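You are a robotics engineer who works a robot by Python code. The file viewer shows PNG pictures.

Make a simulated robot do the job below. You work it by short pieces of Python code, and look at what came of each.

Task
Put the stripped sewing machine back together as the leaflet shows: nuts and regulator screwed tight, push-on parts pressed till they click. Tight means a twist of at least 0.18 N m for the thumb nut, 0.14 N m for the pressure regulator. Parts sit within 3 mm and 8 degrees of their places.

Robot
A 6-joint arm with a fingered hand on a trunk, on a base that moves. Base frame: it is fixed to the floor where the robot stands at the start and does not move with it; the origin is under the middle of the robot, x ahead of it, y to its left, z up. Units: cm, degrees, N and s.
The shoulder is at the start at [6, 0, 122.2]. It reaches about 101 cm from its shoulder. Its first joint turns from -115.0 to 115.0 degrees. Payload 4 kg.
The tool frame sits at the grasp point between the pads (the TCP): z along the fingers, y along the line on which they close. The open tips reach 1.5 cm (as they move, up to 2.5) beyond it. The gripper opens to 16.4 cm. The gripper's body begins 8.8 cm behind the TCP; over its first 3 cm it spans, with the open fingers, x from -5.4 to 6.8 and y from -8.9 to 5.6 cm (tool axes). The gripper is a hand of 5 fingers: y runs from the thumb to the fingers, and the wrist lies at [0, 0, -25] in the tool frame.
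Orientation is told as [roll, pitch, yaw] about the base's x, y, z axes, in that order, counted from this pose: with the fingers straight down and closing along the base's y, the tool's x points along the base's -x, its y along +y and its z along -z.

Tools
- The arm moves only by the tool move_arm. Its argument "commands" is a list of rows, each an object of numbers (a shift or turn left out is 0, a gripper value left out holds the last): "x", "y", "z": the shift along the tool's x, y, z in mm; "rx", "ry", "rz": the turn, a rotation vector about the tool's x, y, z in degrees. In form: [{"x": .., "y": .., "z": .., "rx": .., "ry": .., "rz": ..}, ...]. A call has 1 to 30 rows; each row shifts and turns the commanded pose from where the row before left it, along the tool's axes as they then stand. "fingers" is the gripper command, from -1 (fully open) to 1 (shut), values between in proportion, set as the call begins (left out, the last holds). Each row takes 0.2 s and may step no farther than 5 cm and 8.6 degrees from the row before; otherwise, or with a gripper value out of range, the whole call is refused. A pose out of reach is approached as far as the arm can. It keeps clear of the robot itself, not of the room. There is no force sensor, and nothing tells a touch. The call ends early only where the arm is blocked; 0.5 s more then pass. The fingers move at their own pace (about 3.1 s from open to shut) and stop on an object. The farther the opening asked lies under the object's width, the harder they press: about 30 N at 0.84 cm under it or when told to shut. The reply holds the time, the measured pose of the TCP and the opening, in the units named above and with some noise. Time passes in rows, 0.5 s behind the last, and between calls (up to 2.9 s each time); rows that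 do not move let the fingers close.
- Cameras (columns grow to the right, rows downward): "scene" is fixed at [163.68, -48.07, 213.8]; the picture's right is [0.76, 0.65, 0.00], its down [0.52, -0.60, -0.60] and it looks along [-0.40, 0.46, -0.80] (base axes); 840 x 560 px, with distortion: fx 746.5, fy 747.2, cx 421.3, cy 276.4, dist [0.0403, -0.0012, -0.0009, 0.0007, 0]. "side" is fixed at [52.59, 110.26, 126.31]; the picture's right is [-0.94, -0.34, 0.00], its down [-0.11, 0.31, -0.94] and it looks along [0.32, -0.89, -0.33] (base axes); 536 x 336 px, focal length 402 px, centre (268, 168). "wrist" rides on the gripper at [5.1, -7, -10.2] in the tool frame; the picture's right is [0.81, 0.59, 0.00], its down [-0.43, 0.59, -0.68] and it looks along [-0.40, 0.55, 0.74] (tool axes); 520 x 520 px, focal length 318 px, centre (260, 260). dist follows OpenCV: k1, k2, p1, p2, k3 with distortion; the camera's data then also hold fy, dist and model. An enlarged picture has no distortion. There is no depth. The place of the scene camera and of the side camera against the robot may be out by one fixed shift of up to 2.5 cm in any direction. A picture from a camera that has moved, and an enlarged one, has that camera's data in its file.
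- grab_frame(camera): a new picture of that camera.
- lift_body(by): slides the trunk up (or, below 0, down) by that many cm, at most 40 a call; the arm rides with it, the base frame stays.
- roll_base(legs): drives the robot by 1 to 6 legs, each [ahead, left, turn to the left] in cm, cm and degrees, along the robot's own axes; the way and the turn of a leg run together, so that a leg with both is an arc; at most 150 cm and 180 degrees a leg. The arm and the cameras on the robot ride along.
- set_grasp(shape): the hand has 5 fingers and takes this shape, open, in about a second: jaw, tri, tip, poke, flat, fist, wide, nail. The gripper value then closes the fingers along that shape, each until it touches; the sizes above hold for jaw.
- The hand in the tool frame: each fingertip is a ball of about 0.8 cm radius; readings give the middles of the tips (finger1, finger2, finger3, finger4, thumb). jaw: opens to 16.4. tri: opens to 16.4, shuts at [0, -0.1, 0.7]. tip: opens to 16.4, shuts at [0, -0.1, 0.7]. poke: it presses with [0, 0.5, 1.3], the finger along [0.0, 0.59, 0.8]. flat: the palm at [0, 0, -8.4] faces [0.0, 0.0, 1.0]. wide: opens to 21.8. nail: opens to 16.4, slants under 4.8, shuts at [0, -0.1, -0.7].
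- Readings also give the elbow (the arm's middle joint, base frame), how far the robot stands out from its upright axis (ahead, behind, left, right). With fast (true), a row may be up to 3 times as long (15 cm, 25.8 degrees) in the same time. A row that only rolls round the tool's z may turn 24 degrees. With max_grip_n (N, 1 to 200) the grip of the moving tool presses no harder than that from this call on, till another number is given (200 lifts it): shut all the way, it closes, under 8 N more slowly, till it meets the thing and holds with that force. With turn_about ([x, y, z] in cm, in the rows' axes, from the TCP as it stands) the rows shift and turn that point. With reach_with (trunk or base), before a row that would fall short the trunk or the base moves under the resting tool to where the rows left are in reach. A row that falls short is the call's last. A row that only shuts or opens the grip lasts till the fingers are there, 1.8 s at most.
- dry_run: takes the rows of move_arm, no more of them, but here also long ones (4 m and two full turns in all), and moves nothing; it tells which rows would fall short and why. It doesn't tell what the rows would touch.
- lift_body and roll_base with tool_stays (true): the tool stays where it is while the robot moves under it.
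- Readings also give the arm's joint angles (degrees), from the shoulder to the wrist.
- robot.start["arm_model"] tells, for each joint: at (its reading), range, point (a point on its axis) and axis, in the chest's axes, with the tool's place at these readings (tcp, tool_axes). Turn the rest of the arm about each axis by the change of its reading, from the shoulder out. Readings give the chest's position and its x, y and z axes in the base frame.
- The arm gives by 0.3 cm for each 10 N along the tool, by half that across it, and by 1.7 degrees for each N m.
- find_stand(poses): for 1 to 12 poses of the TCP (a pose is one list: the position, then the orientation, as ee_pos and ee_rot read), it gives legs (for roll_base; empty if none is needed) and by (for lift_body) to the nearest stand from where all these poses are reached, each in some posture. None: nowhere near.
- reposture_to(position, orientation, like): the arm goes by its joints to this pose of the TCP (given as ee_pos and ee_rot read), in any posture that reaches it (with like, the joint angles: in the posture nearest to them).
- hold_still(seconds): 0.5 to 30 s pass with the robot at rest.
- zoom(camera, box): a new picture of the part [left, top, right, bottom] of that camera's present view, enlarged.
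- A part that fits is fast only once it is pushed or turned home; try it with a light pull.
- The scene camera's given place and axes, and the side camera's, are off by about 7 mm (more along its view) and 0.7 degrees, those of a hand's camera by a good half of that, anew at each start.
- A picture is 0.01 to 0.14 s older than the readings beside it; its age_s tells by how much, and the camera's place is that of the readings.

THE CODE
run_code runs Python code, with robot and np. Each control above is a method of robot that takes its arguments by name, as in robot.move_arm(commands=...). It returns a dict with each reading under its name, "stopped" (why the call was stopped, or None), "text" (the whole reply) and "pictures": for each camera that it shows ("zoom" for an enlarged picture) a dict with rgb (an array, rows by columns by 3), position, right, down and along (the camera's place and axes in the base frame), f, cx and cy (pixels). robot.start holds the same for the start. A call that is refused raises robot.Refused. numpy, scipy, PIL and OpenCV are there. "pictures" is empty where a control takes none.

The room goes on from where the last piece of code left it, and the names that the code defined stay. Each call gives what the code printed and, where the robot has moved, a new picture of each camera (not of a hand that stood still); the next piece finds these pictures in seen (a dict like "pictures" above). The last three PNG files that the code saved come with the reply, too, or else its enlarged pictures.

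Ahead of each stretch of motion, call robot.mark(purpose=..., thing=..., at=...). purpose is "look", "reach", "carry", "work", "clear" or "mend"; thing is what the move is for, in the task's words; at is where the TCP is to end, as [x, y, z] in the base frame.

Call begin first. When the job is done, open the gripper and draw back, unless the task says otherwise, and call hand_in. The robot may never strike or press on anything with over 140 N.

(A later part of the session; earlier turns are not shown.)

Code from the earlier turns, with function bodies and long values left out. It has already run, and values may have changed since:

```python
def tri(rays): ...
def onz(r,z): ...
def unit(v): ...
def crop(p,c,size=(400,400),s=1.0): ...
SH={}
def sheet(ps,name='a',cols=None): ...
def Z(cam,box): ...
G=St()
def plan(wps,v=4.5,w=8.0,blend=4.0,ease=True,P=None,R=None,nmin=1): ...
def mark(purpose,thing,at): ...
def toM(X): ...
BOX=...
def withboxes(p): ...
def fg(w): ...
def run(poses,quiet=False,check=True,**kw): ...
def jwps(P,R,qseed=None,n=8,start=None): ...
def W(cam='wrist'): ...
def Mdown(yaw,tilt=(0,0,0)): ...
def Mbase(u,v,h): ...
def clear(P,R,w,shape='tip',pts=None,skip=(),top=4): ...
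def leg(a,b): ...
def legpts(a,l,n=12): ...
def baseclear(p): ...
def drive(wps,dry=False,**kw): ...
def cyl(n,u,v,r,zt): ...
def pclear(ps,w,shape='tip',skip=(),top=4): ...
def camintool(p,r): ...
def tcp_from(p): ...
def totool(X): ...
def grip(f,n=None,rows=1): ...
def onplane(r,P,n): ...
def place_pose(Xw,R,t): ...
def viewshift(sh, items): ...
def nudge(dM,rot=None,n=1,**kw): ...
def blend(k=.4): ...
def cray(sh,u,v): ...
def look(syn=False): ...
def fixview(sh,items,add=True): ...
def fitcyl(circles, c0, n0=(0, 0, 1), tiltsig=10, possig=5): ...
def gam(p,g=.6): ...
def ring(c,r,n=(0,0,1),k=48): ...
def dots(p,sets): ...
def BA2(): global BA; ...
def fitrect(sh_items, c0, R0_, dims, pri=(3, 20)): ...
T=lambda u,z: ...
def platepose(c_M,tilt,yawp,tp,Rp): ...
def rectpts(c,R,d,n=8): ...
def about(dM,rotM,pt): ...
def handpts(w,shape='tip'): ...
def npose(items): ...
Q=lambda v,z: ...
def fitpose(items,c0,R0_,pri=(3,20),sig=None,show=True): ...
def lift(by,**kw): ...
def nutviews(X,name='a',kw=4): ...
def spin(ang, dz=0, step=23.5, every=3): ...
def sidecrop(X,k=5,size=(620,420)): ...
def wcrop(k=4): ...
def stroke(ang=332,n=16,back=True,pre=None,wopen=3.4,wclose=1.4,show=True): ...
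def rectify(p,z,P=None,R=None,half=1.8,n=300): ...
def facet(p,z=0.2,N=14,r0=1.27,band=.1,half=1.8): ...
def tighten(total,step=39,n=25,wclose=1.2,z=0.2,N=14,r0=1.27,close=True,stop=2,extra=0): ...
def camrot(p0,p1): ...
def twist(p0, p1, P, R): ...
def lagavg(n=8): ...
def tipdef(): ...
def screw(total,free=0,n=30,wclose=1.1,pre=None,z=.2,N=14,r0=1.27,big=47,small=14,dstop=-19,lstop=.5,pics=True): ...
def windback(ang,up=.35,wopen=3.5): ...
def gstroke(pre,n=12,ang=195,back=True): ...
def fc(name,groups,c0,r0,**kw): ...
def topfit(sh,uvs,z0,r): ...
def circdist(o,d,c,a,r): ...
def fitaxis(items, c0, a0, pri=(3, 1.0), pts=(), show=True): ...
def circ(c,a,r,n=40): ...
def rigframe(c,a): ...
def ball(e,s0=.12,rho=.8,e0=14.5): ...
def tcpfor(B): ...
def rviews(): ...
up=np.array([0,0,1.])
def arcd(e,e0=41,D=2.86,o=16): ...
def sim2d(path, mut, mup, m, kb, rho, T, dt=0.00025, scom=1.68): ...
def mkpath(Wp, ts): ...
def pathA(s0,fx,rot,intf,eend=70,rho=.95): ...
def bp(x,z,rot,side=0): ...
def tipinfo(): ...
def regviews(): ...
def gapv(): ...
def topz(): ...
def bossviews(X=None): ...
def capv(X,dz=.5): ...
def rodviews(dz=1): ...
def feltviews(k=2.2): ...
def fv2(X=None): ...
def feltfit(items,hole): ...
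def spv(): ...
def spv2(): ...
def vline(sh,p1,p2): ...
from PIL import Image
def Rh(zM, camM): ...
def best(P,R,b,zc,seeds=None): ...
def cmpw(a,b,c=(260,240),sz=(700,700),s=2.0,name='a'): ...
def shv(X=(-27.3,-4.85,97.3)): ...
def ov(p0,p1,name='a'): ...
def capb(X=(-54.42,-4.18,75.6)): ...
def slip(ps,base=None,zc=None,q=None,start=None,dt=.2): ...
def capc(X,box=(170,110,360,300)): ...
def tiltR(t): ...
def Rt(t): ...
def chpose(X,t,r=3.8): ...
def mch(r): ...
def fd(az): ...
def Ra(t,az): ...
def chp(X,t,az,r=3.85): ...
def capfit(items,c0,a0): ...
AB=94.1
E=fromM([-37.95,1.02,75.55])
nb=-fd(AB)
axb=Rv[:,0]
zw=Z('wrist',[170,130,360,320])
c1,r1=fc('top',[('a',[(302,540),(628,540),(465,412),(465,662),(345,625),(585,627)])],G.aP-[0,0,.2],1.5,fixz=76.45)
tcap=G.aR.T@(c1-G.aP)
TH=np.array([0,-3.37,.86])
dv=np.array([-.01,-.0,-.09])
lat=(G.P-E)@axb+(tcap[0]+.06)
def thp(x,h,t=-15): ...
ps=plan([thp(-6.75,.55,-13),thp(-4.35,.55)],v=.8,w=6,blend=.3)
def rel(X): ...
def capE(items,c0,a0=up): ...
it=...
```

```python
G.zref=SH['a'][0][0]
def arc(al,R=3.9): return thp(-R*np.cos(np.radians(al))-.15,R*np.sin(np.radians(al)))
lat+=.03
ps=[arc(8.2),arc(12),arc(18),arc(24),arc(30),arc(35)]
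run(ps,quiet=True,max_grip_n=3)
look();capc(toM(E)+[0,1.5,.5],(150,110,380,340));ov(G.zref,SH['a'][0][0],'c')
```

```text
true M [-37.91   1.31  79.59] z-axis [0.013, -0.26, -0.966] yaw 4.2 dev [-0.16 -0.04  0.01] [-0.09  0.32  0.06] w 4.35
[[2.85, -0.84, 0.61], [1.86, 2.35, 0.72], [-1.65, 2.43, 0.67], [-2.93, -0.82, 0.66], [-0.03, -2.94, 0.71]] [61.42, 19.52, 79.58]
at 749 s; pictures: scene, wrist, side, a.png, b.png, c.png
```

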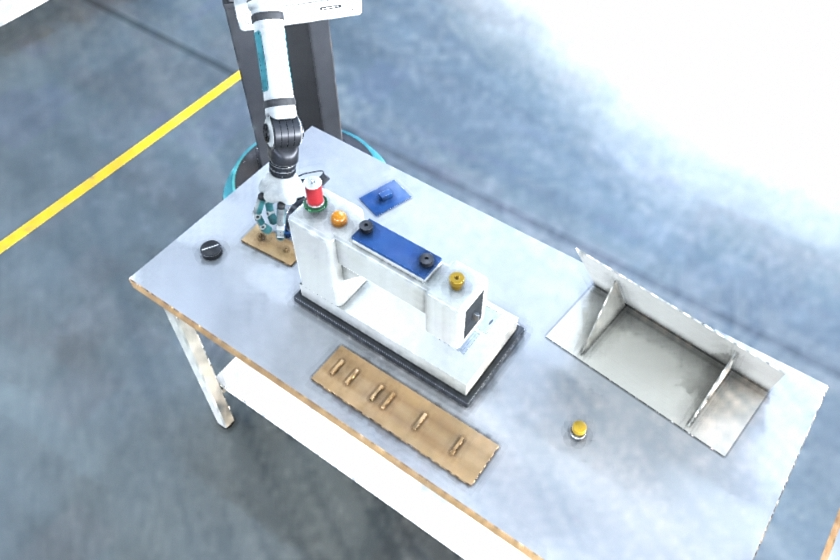

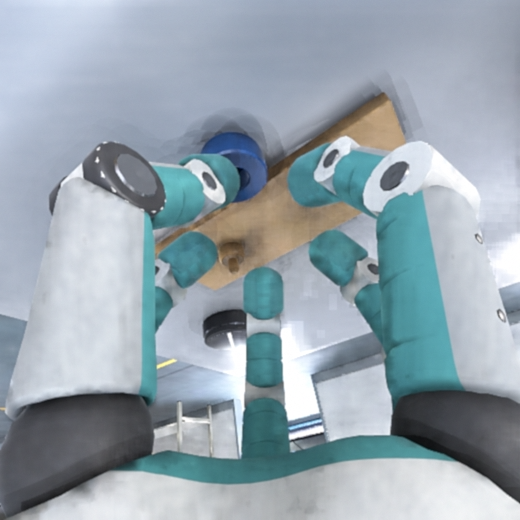

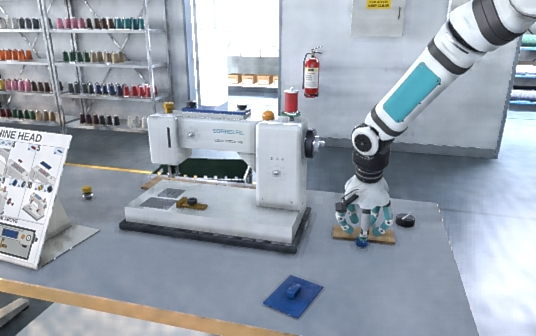

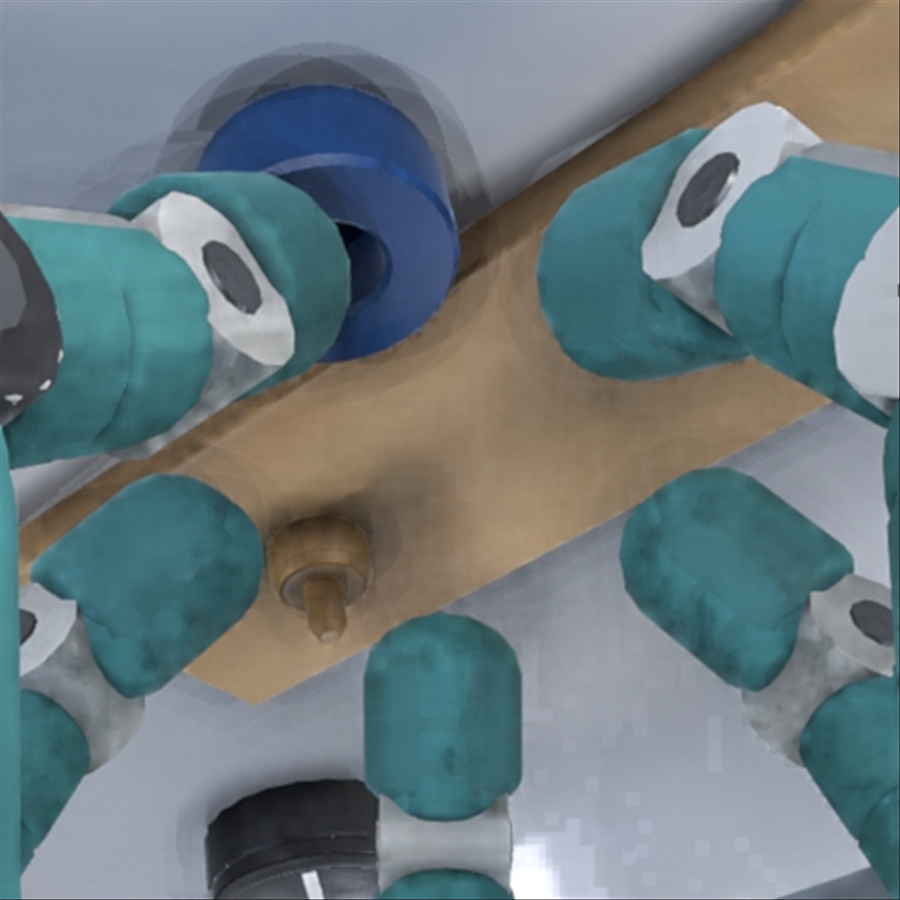

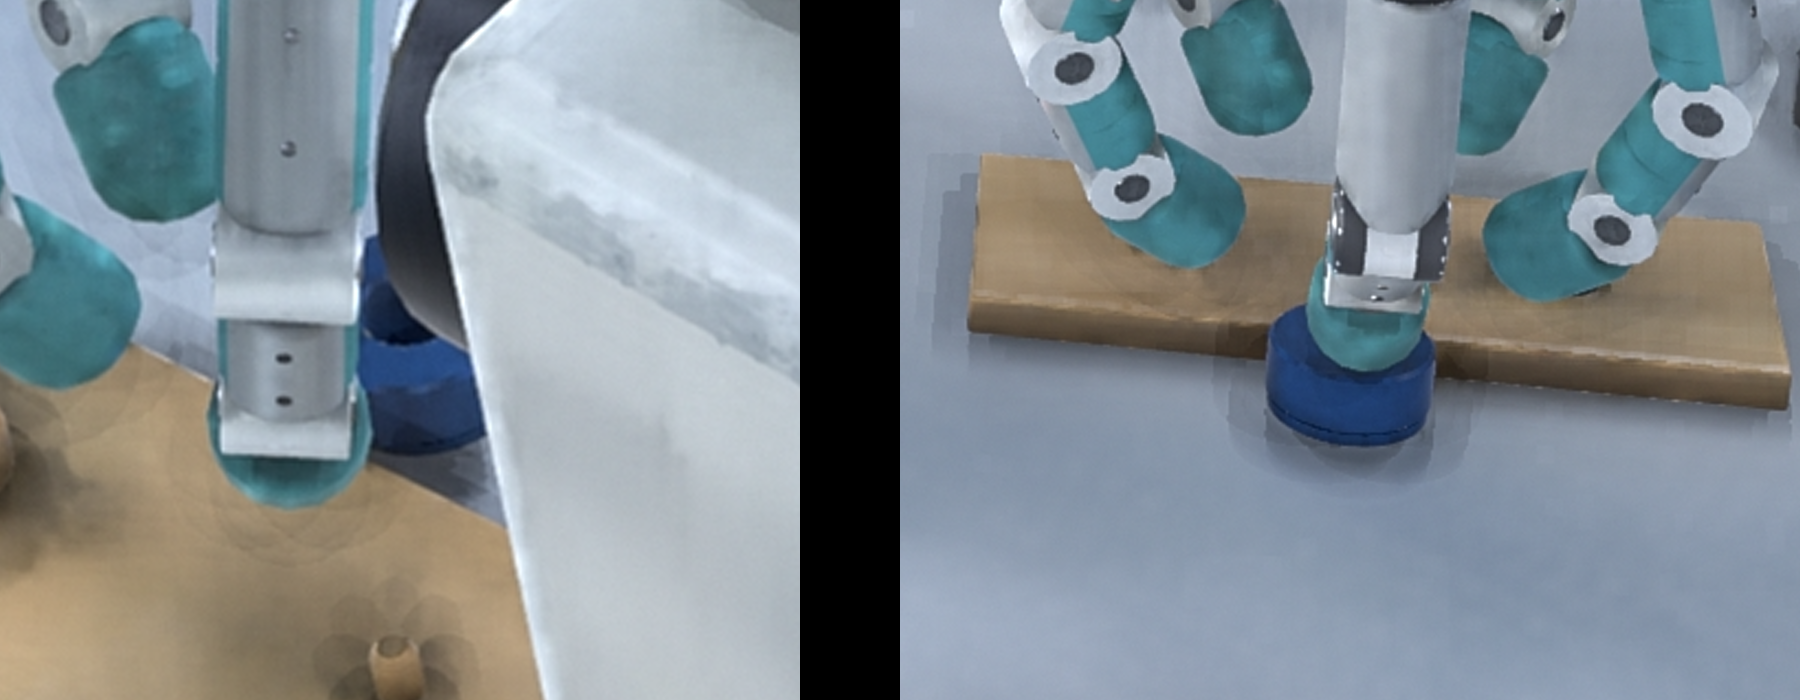

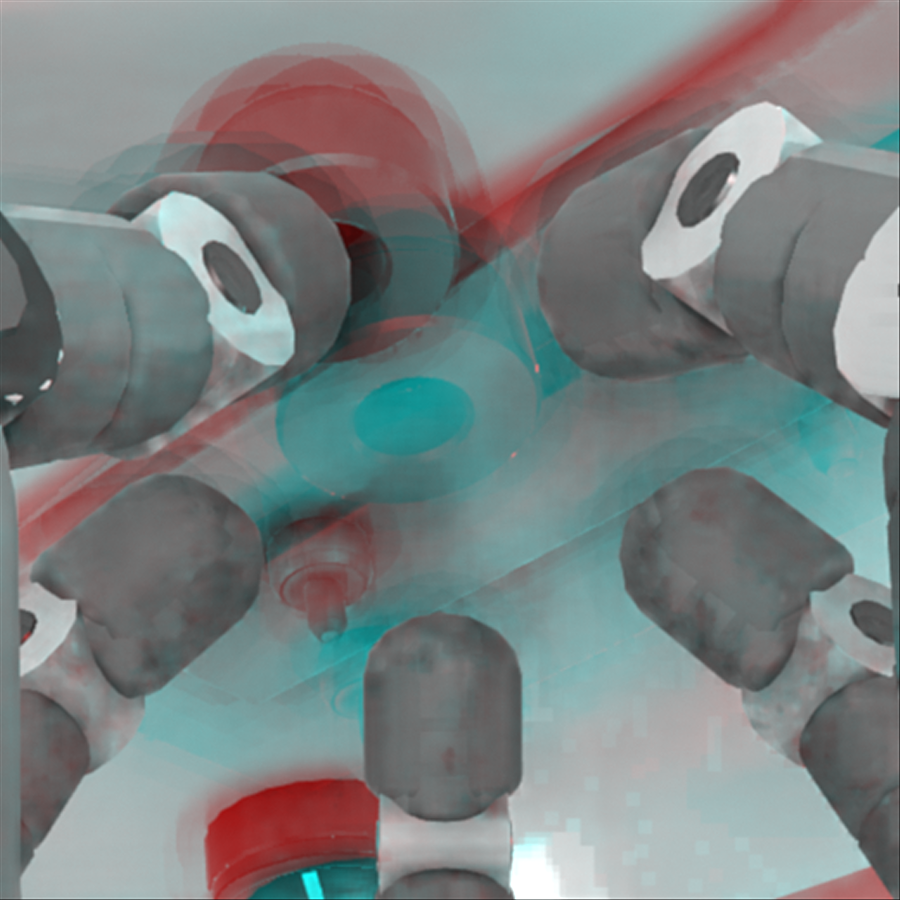

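```python
it=[('a',[(459,255),(320,153),(340,362),(420,325),(425,190)],-.05,1.49),('a',[(320,86),(225,130),(410,120)],-1.33,1.46),('b',[(1267,350),(1435,360),(1300,308)],-.05,1.49),('b',[(1290,425),(1360,444),(1415,432)],-1.36,1.46)]
c_,a_=capE(it,E-nb*1.7+[0,0,.9])
for uv in[(460,283),(800,70),(130,480)]: print('edge top',rel(onz(cray('a',*uv),75.55)))
print('thumb',rel(G.aP+G.aR@(TH+[-.06,.12,0])))
lat+=.08
ps=[arc(24,4.5),arc(12,4.55),arc(6.5,4.4),arc(6.7,4.05),arc(7,3.8),arc(7.2,3.62)]
run(ps,quiet=True)
look();capc(toM(E)+[0,1.5,.5],(150,110,380,340));ov(G.zref,SH['a'][0][0],'c')
```

```text
axis c [-38.02   2.59  76.35] dir [0.054, 0.007, 0.999] azim 7.9 elev 86.9 res 0.157
  bore-face centre (x,lat,h) [-1.57  0.04  0.8 ] tilt fwd -0.2 lat 3.1
edge top [0.31 0.71 0.  ]
edge top [0.41 5.37 0.  ]
edge top [ 0.04 -4.95  0.  ]
thumb [-3.2  -0.02  2.36]
  true M [-37.8    1.64  77.76] z-axis [0.014, -0.257, -0.966] yaw 4.1 dev [-0.1  -0.11 -0.03] [0.09 0.27 0.01] w 4.35
[[2.85, -0.84, 0.61], [1.86, 2.35, 0.72], [-1.65, 2.43, 0.67], [-2.93, -0.82, 0.66], [-0.03, -2.94, 0.71]] [61.48, 20.05, 77.84]
at 750 s; pictures: scene, wrist, side, a.png, b.png, c.png
```

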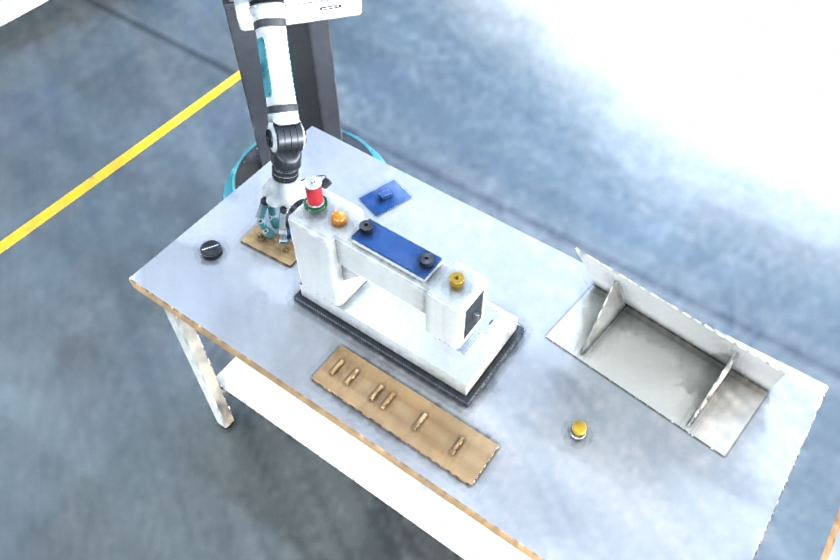

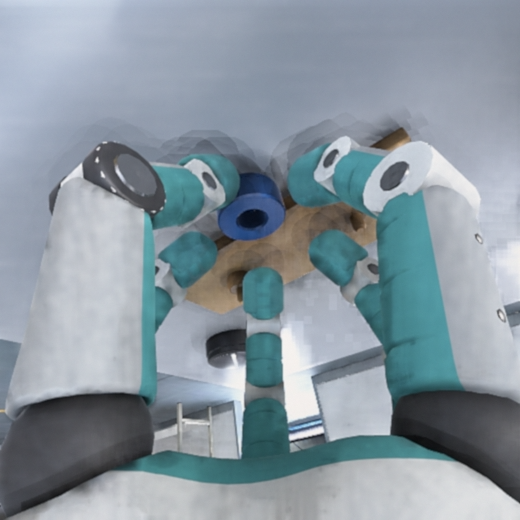

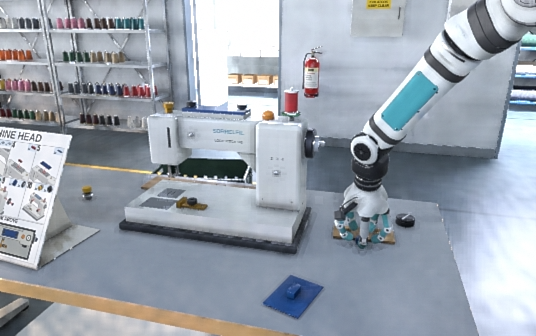

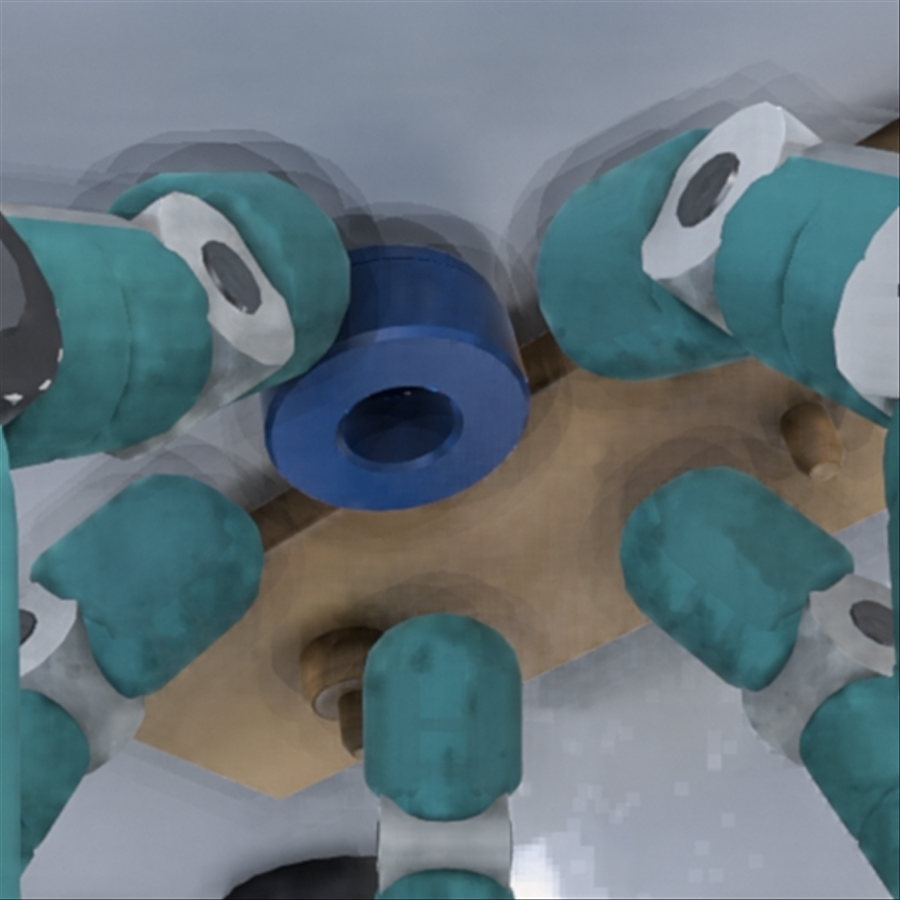

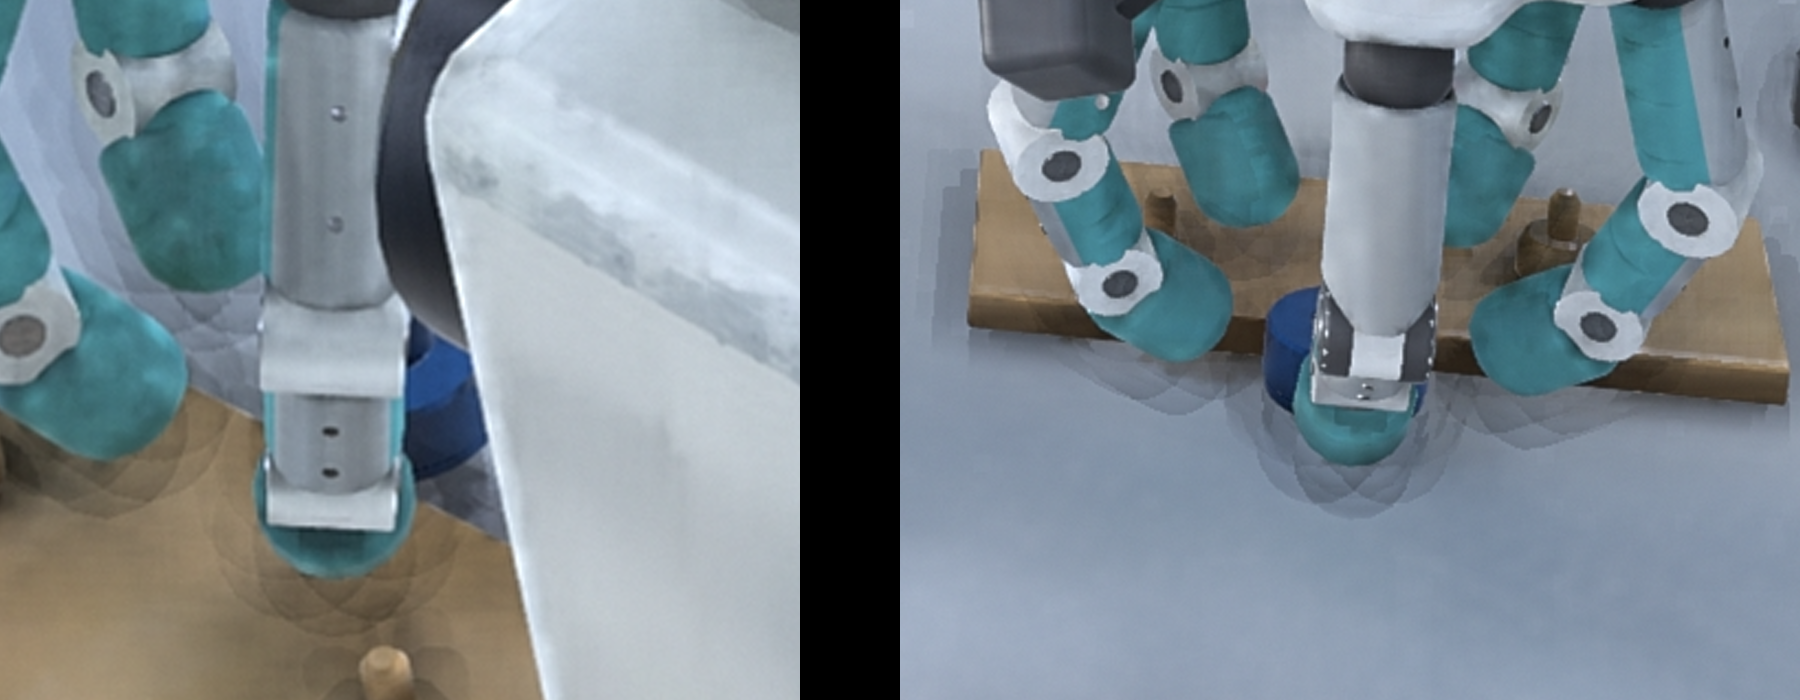

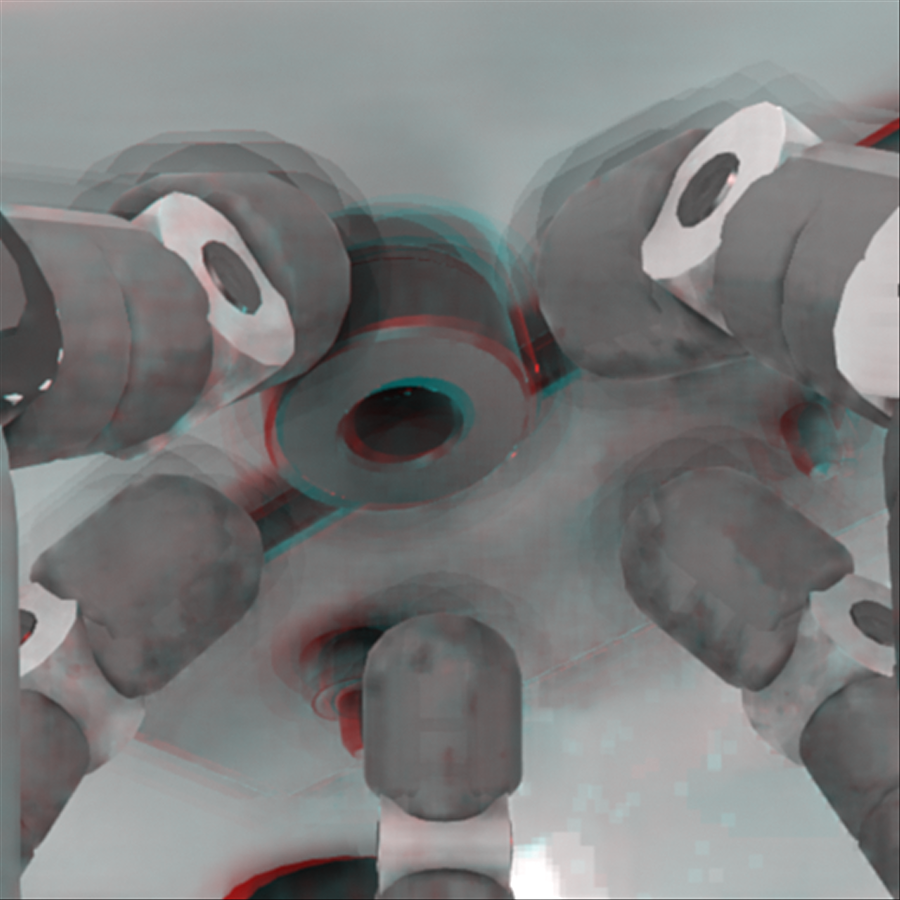

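```python
G.Pth=G.P.copy()
def th2(dx,h): return (G.Pth+nb*dx+[0,0,h-1.25],G.R)
ps=[th2(*x) for x in[(.15,1.33),(.3,1.52),(.45,1.75),(.62,2.02),(.8,2.29),(1.03,2.64),(1.26,2.95)]]
run(ps,quiet=True)
look();capc(toM(E)+[0,1.5,.5],(150,110,380,340));ov(G.zref,SH['a'][0][0],'c')
```

```text
true M [-37.92   0.52  79.41] z-axis [0.013, -0.258, -0.966] yaw 4.0 dev [-0.31  0.03 -0.09] [ 0.02  0.32 -0.06] w 4.35
[[2.85, -0.84, 0.61], [1.86, 2.35, 0.72], [-1.65, 2.43, 0.67], [-2.93, -0.82, 0.66], [-0.03, -2.94, 0.71]] [61.54, 18.78, 79.63]
at 752 s; pictures: scene, wrist, side, a.png, b.png, c.png
```

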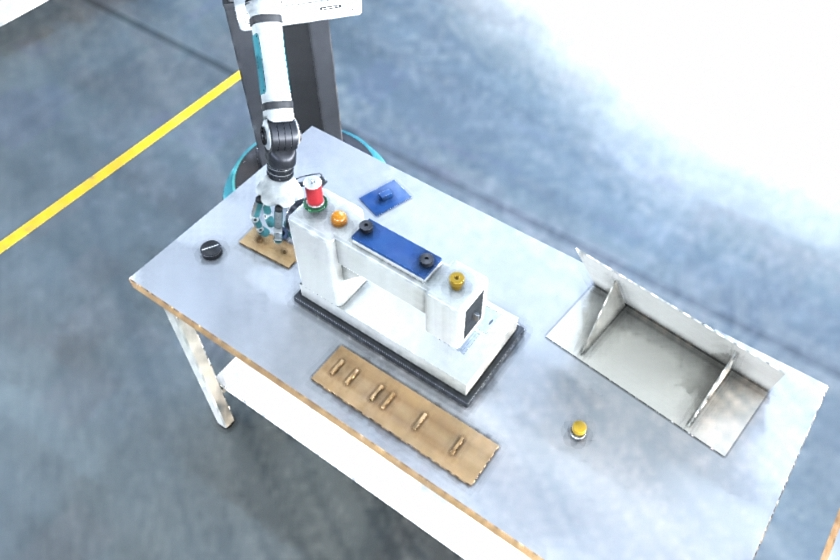

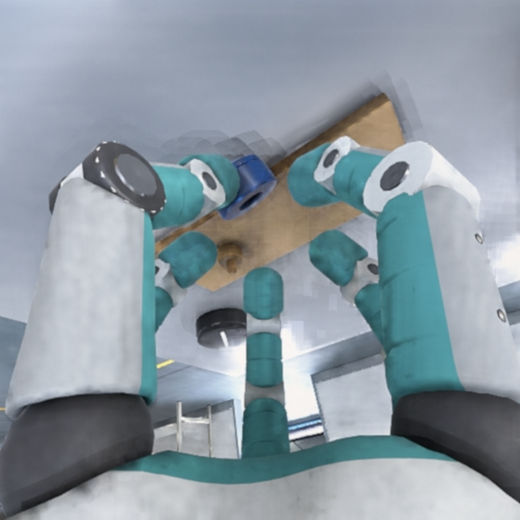

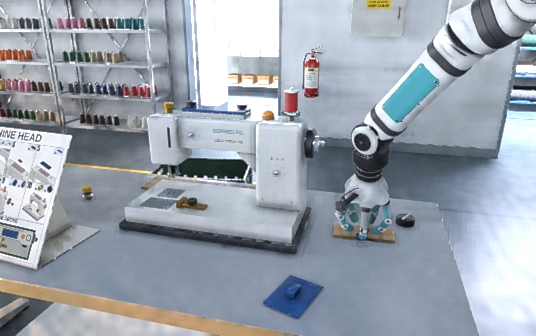

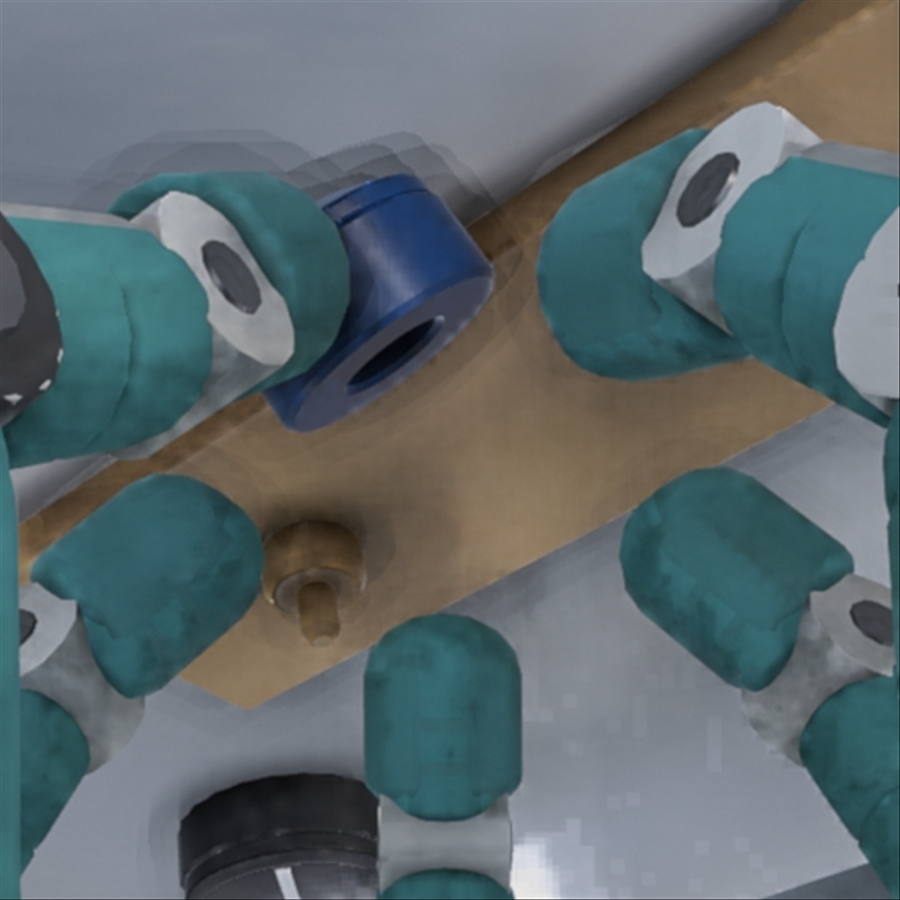

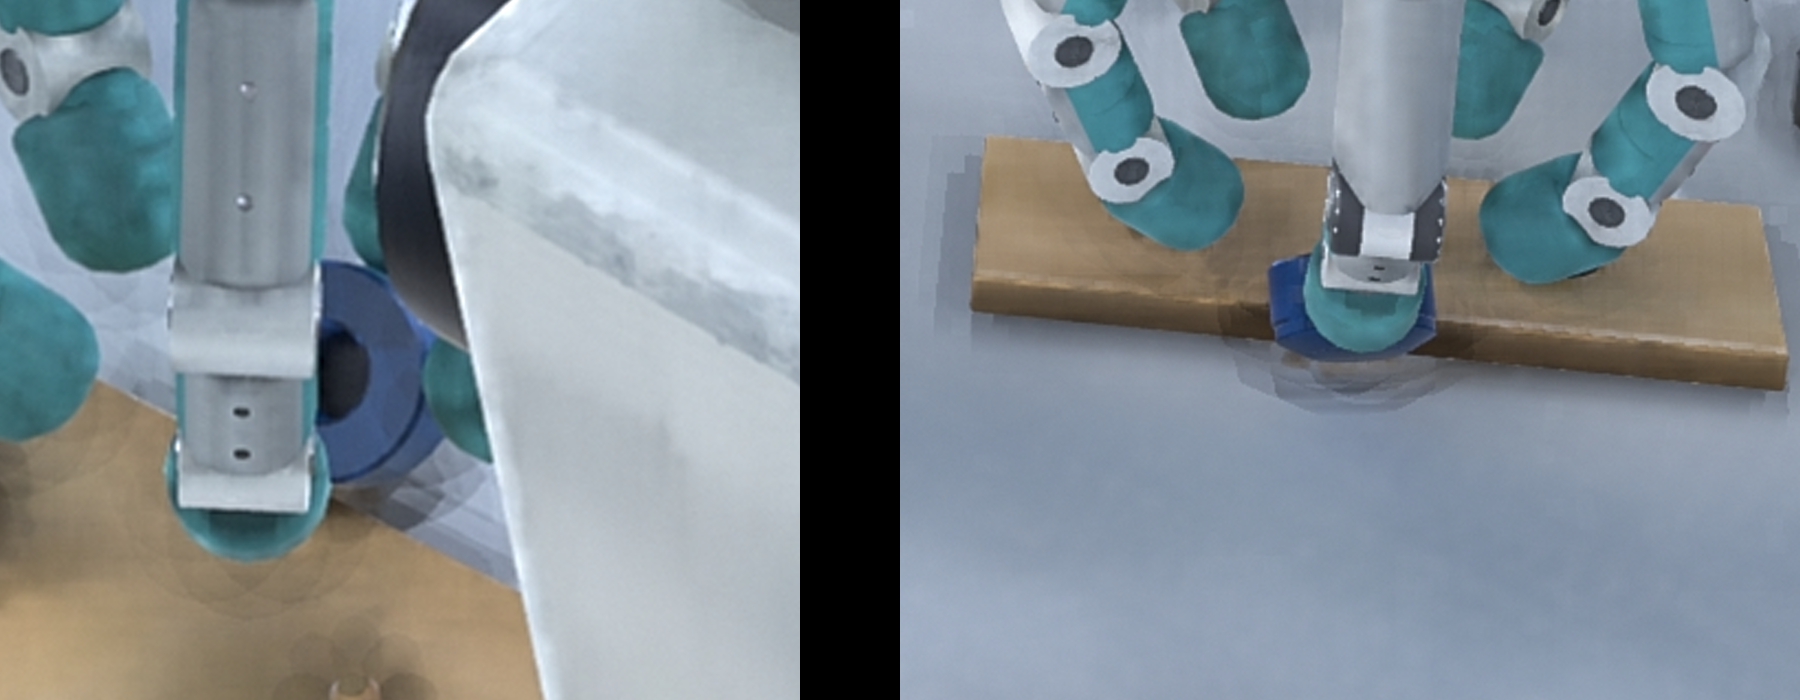

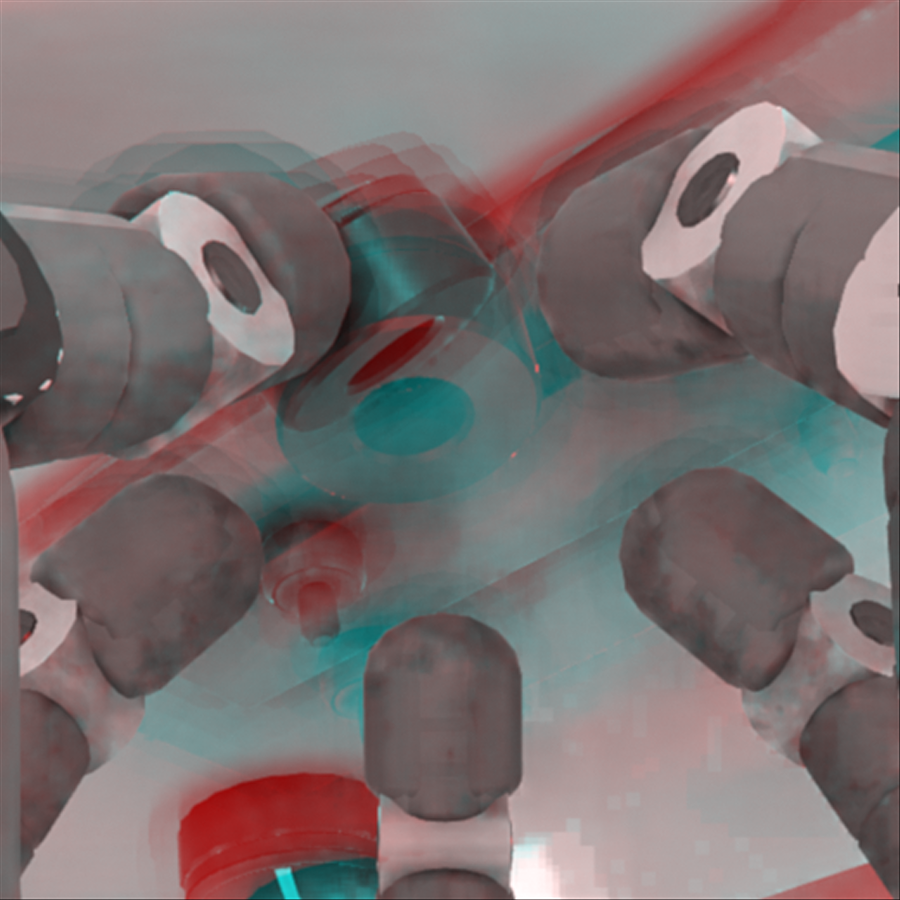

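```python
it=[('a',[(494,275),(470,270),(400,312),(320,378),(295,422),(305,432),(400,385),(470,320)],-.05,1.49),('a',[(340,225),(380,200),(420,188)],-1.1,1.49),('a',[(325,203),(360,183),(400,175)],-1.35,1.46),
    ('b',[(322,262),(380,290),(420,370),(405,440),(345,480)],-.05,1.49)]
c_,a_=capE(it,E+nb*.3+[0,0,1.4],unit(up+nb*.8))
for uv in[(520,245),(800,65),(140,478),(270,402)]: print('edge top',rel(onz(cray('a',*uv),75.55)))
for uv in[(100,378),(340,495),(520,590)]: print('edge scene',rel(onz(cray('b',*uv),75.55)))
print('thumb',rel(G.aP+G.aR@(TH+[-.06,.12,0])),rel(tri([cray('b',1362,296),cray('a',255,268)])[0]))
r_=unit(np.cross(axb,a_));r_*=np.sign(r_[2])
for nm,s,rr in[('far base edge',0,-1.49),('far lid edge',-1.36,-1.46),('near lid edge',-1.36,1.46),('near base edge',0,1.49),('dome',-1.73,0)]: print(nm,rel(c_+a_*s+r_*rr))
```

```text
axis c [-37.86   0.95  77.04] dir [0.228, -0.589, 0.775] azim -68.9 elev 50.8 res 0.065
  bore-face centre (x,lat,h) [0.08 0.09 1.49] tilt fwd 37.9 lat 10.7
edge top [0.96 1.61 0.  ]
edge top [0.98 5.33 0.  ]
edge top [ 0.73 -4.73  0.  ]
edge top [ 0.87 -2.4   0.  ]
edge scene [ 0.69 -3.36  0.  ]
edge scene [0.66 0.67 0.  ]
edge scene [0.74 3.73 0.  ]
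thumb [-2.42 -0.07  2.19] [-2.42  0.07  2.12]
far base edge [1.26 0.09 0.57]
far lid edge [ 0.41 -0.17 -0.46]
near lid edge [-1.89 -0.17  1.33]
near base edge [-1.1   0.09  2.4 ]
dome [-0.96 -0.23  0.15]
at 752 s; pictures: none, as the robot has not moved
```

```python
G.Pth=G.P.copy()
def th3(dx,dh,dl=0): return (G.Pth+nb*dx+axb*dl+[0,0,dh],G.R)
run([th3(*x) for x in[(.15,.11,.02),(.35,.29,.04),(.70,.57,.07),(1.12,.85,.1),(1.51,1.08,.1)]],quiet=True)
look();capc(toM(E)+[0,0,1],(150,110,380,340));ov(G.zref,SH['a'][0][0],'c')
```

```text
true M [-37.53  -0.99  80.34] z-axis [0.013, -0.257, -0.966] yaw 4.1 dev [-0.12  0.02 -0.24] [ 0.07  0.29 -0.05] w 4.35
[[2.85, -0.84, 0.61], [1.86, 2.35, 0.72], [-1.65, 2.43, 0.67], [-2.93, -0.82, 0.66], [-0.03, -2.94, 0.71]] [61.92, 17.33, 80.51]
at 753 s; pictures: scene, wrist, side, a.png, b.png, c.png
```

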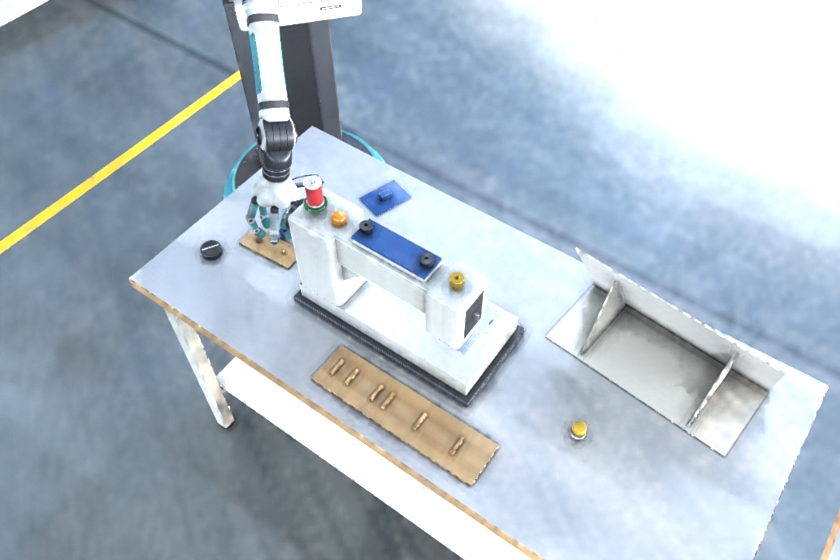

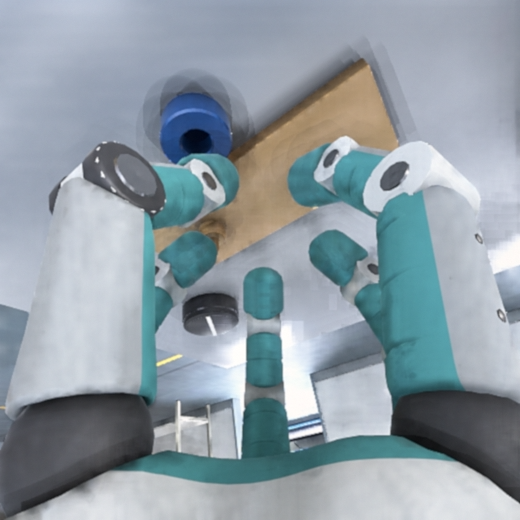

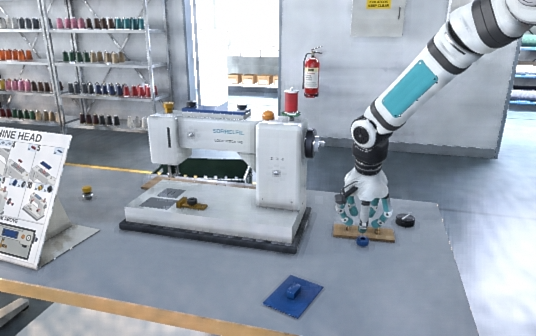

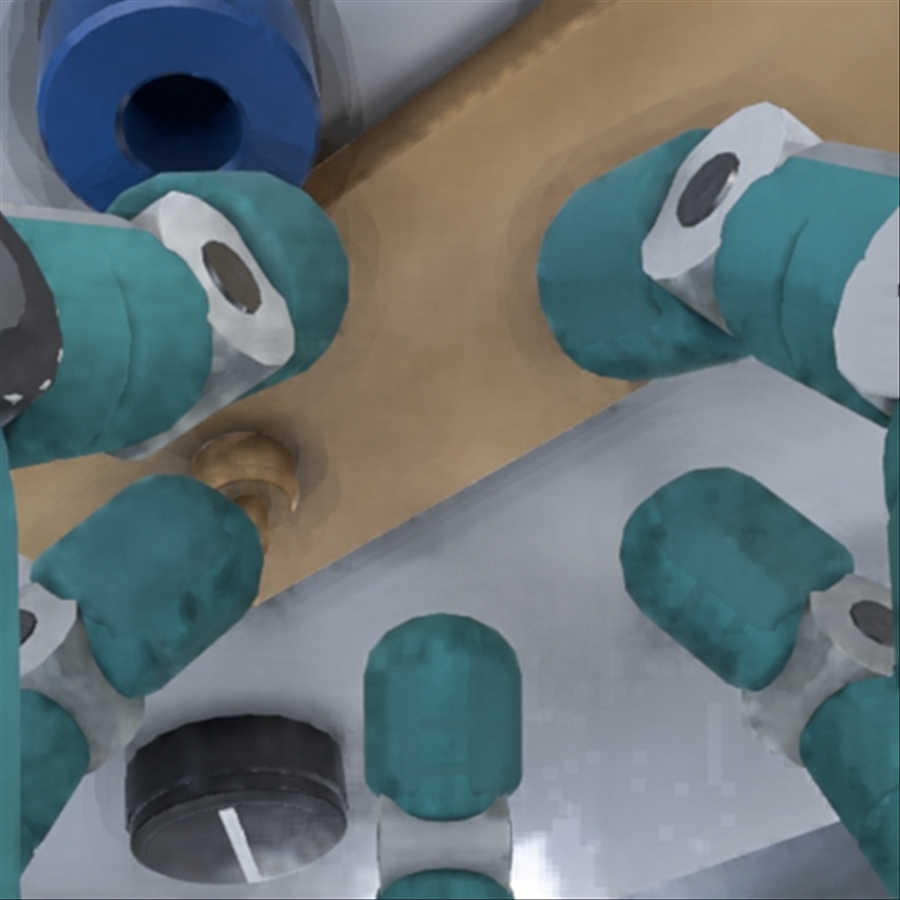

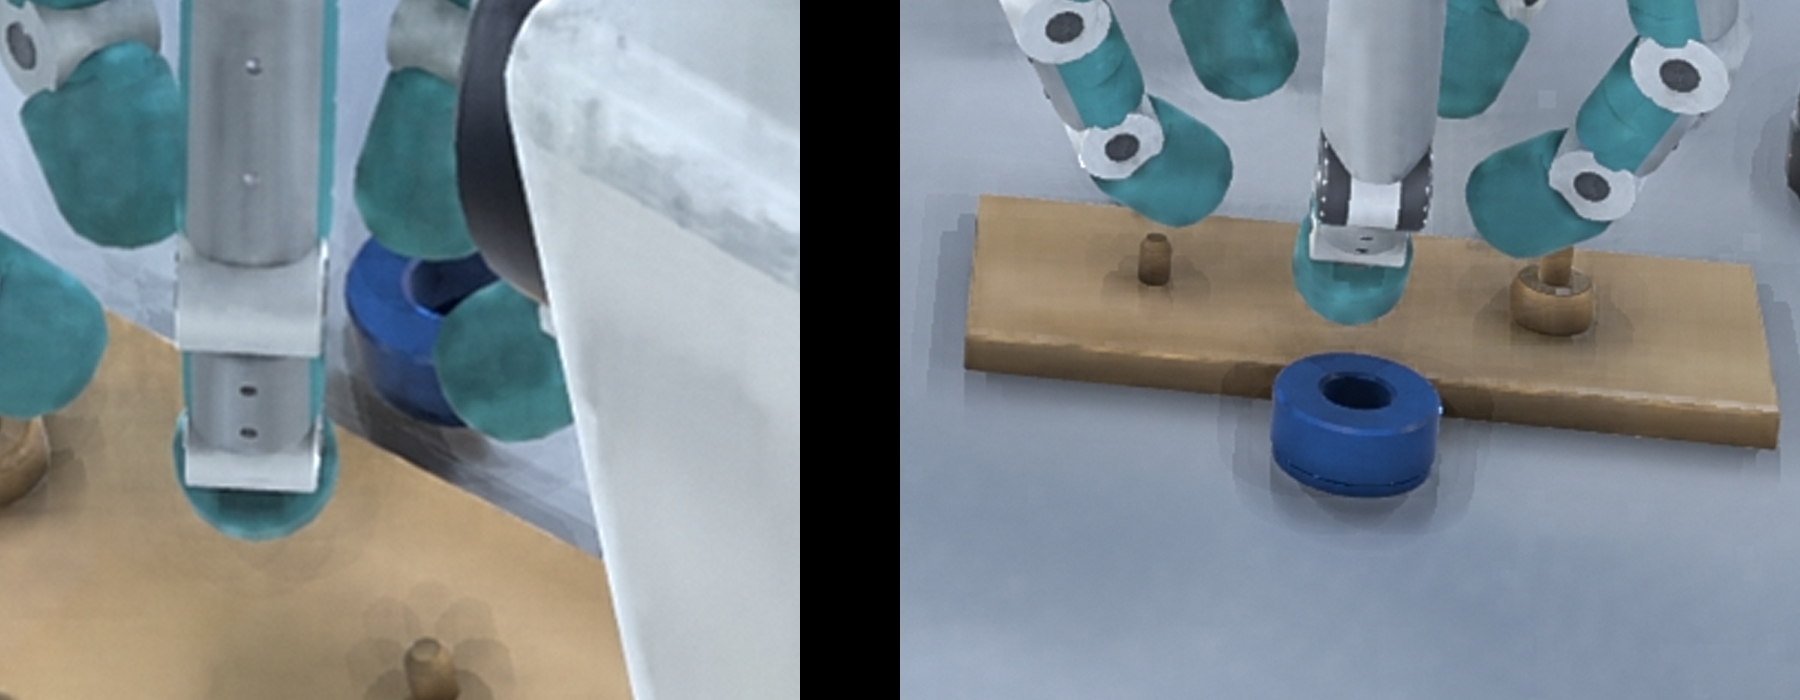

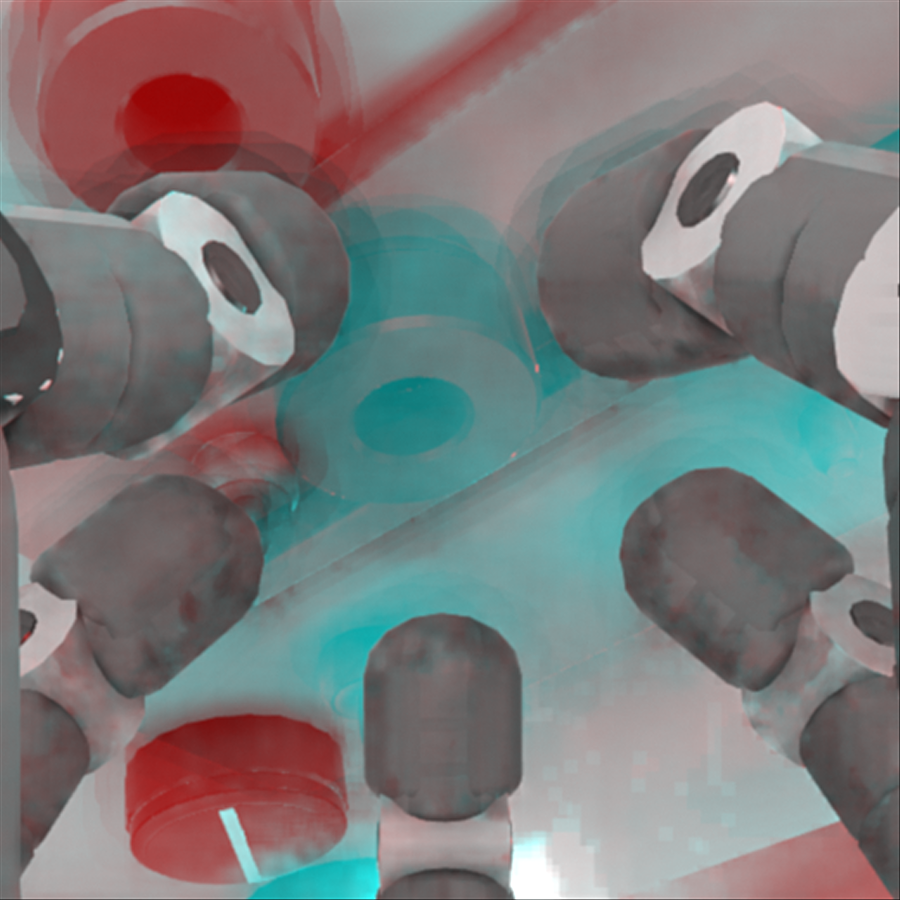

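```python
import inspect
X=np.array([-38.0,1.9,75.6])
capc(X,(120,90,400,370))
print(toM(G.P),G.r['joint angles'],G.r['width'])
w=W();s_=robot.grab_frame(camera='scene')['pictures']['scene']
Image.fromarray(s_['rgb']).resize((1680,1120)).save('c.png')
```

```text
[[2.85, -0.84, 0.61], [1.86, 2.35, 0.72], [-1.65, 2.43, 0.67], [-2.93, -0.82, 0.66], [-0.03, -2.94, 0.71]] [61.92, 17.33, 80.51]
[-37.4   -1.01  80.58] [6.3, 56.0, 0.0, 78.9, -17.0, 34.7, 52.2] 4.35
at 753 s; pictures: a.png, b.png, c.png
```

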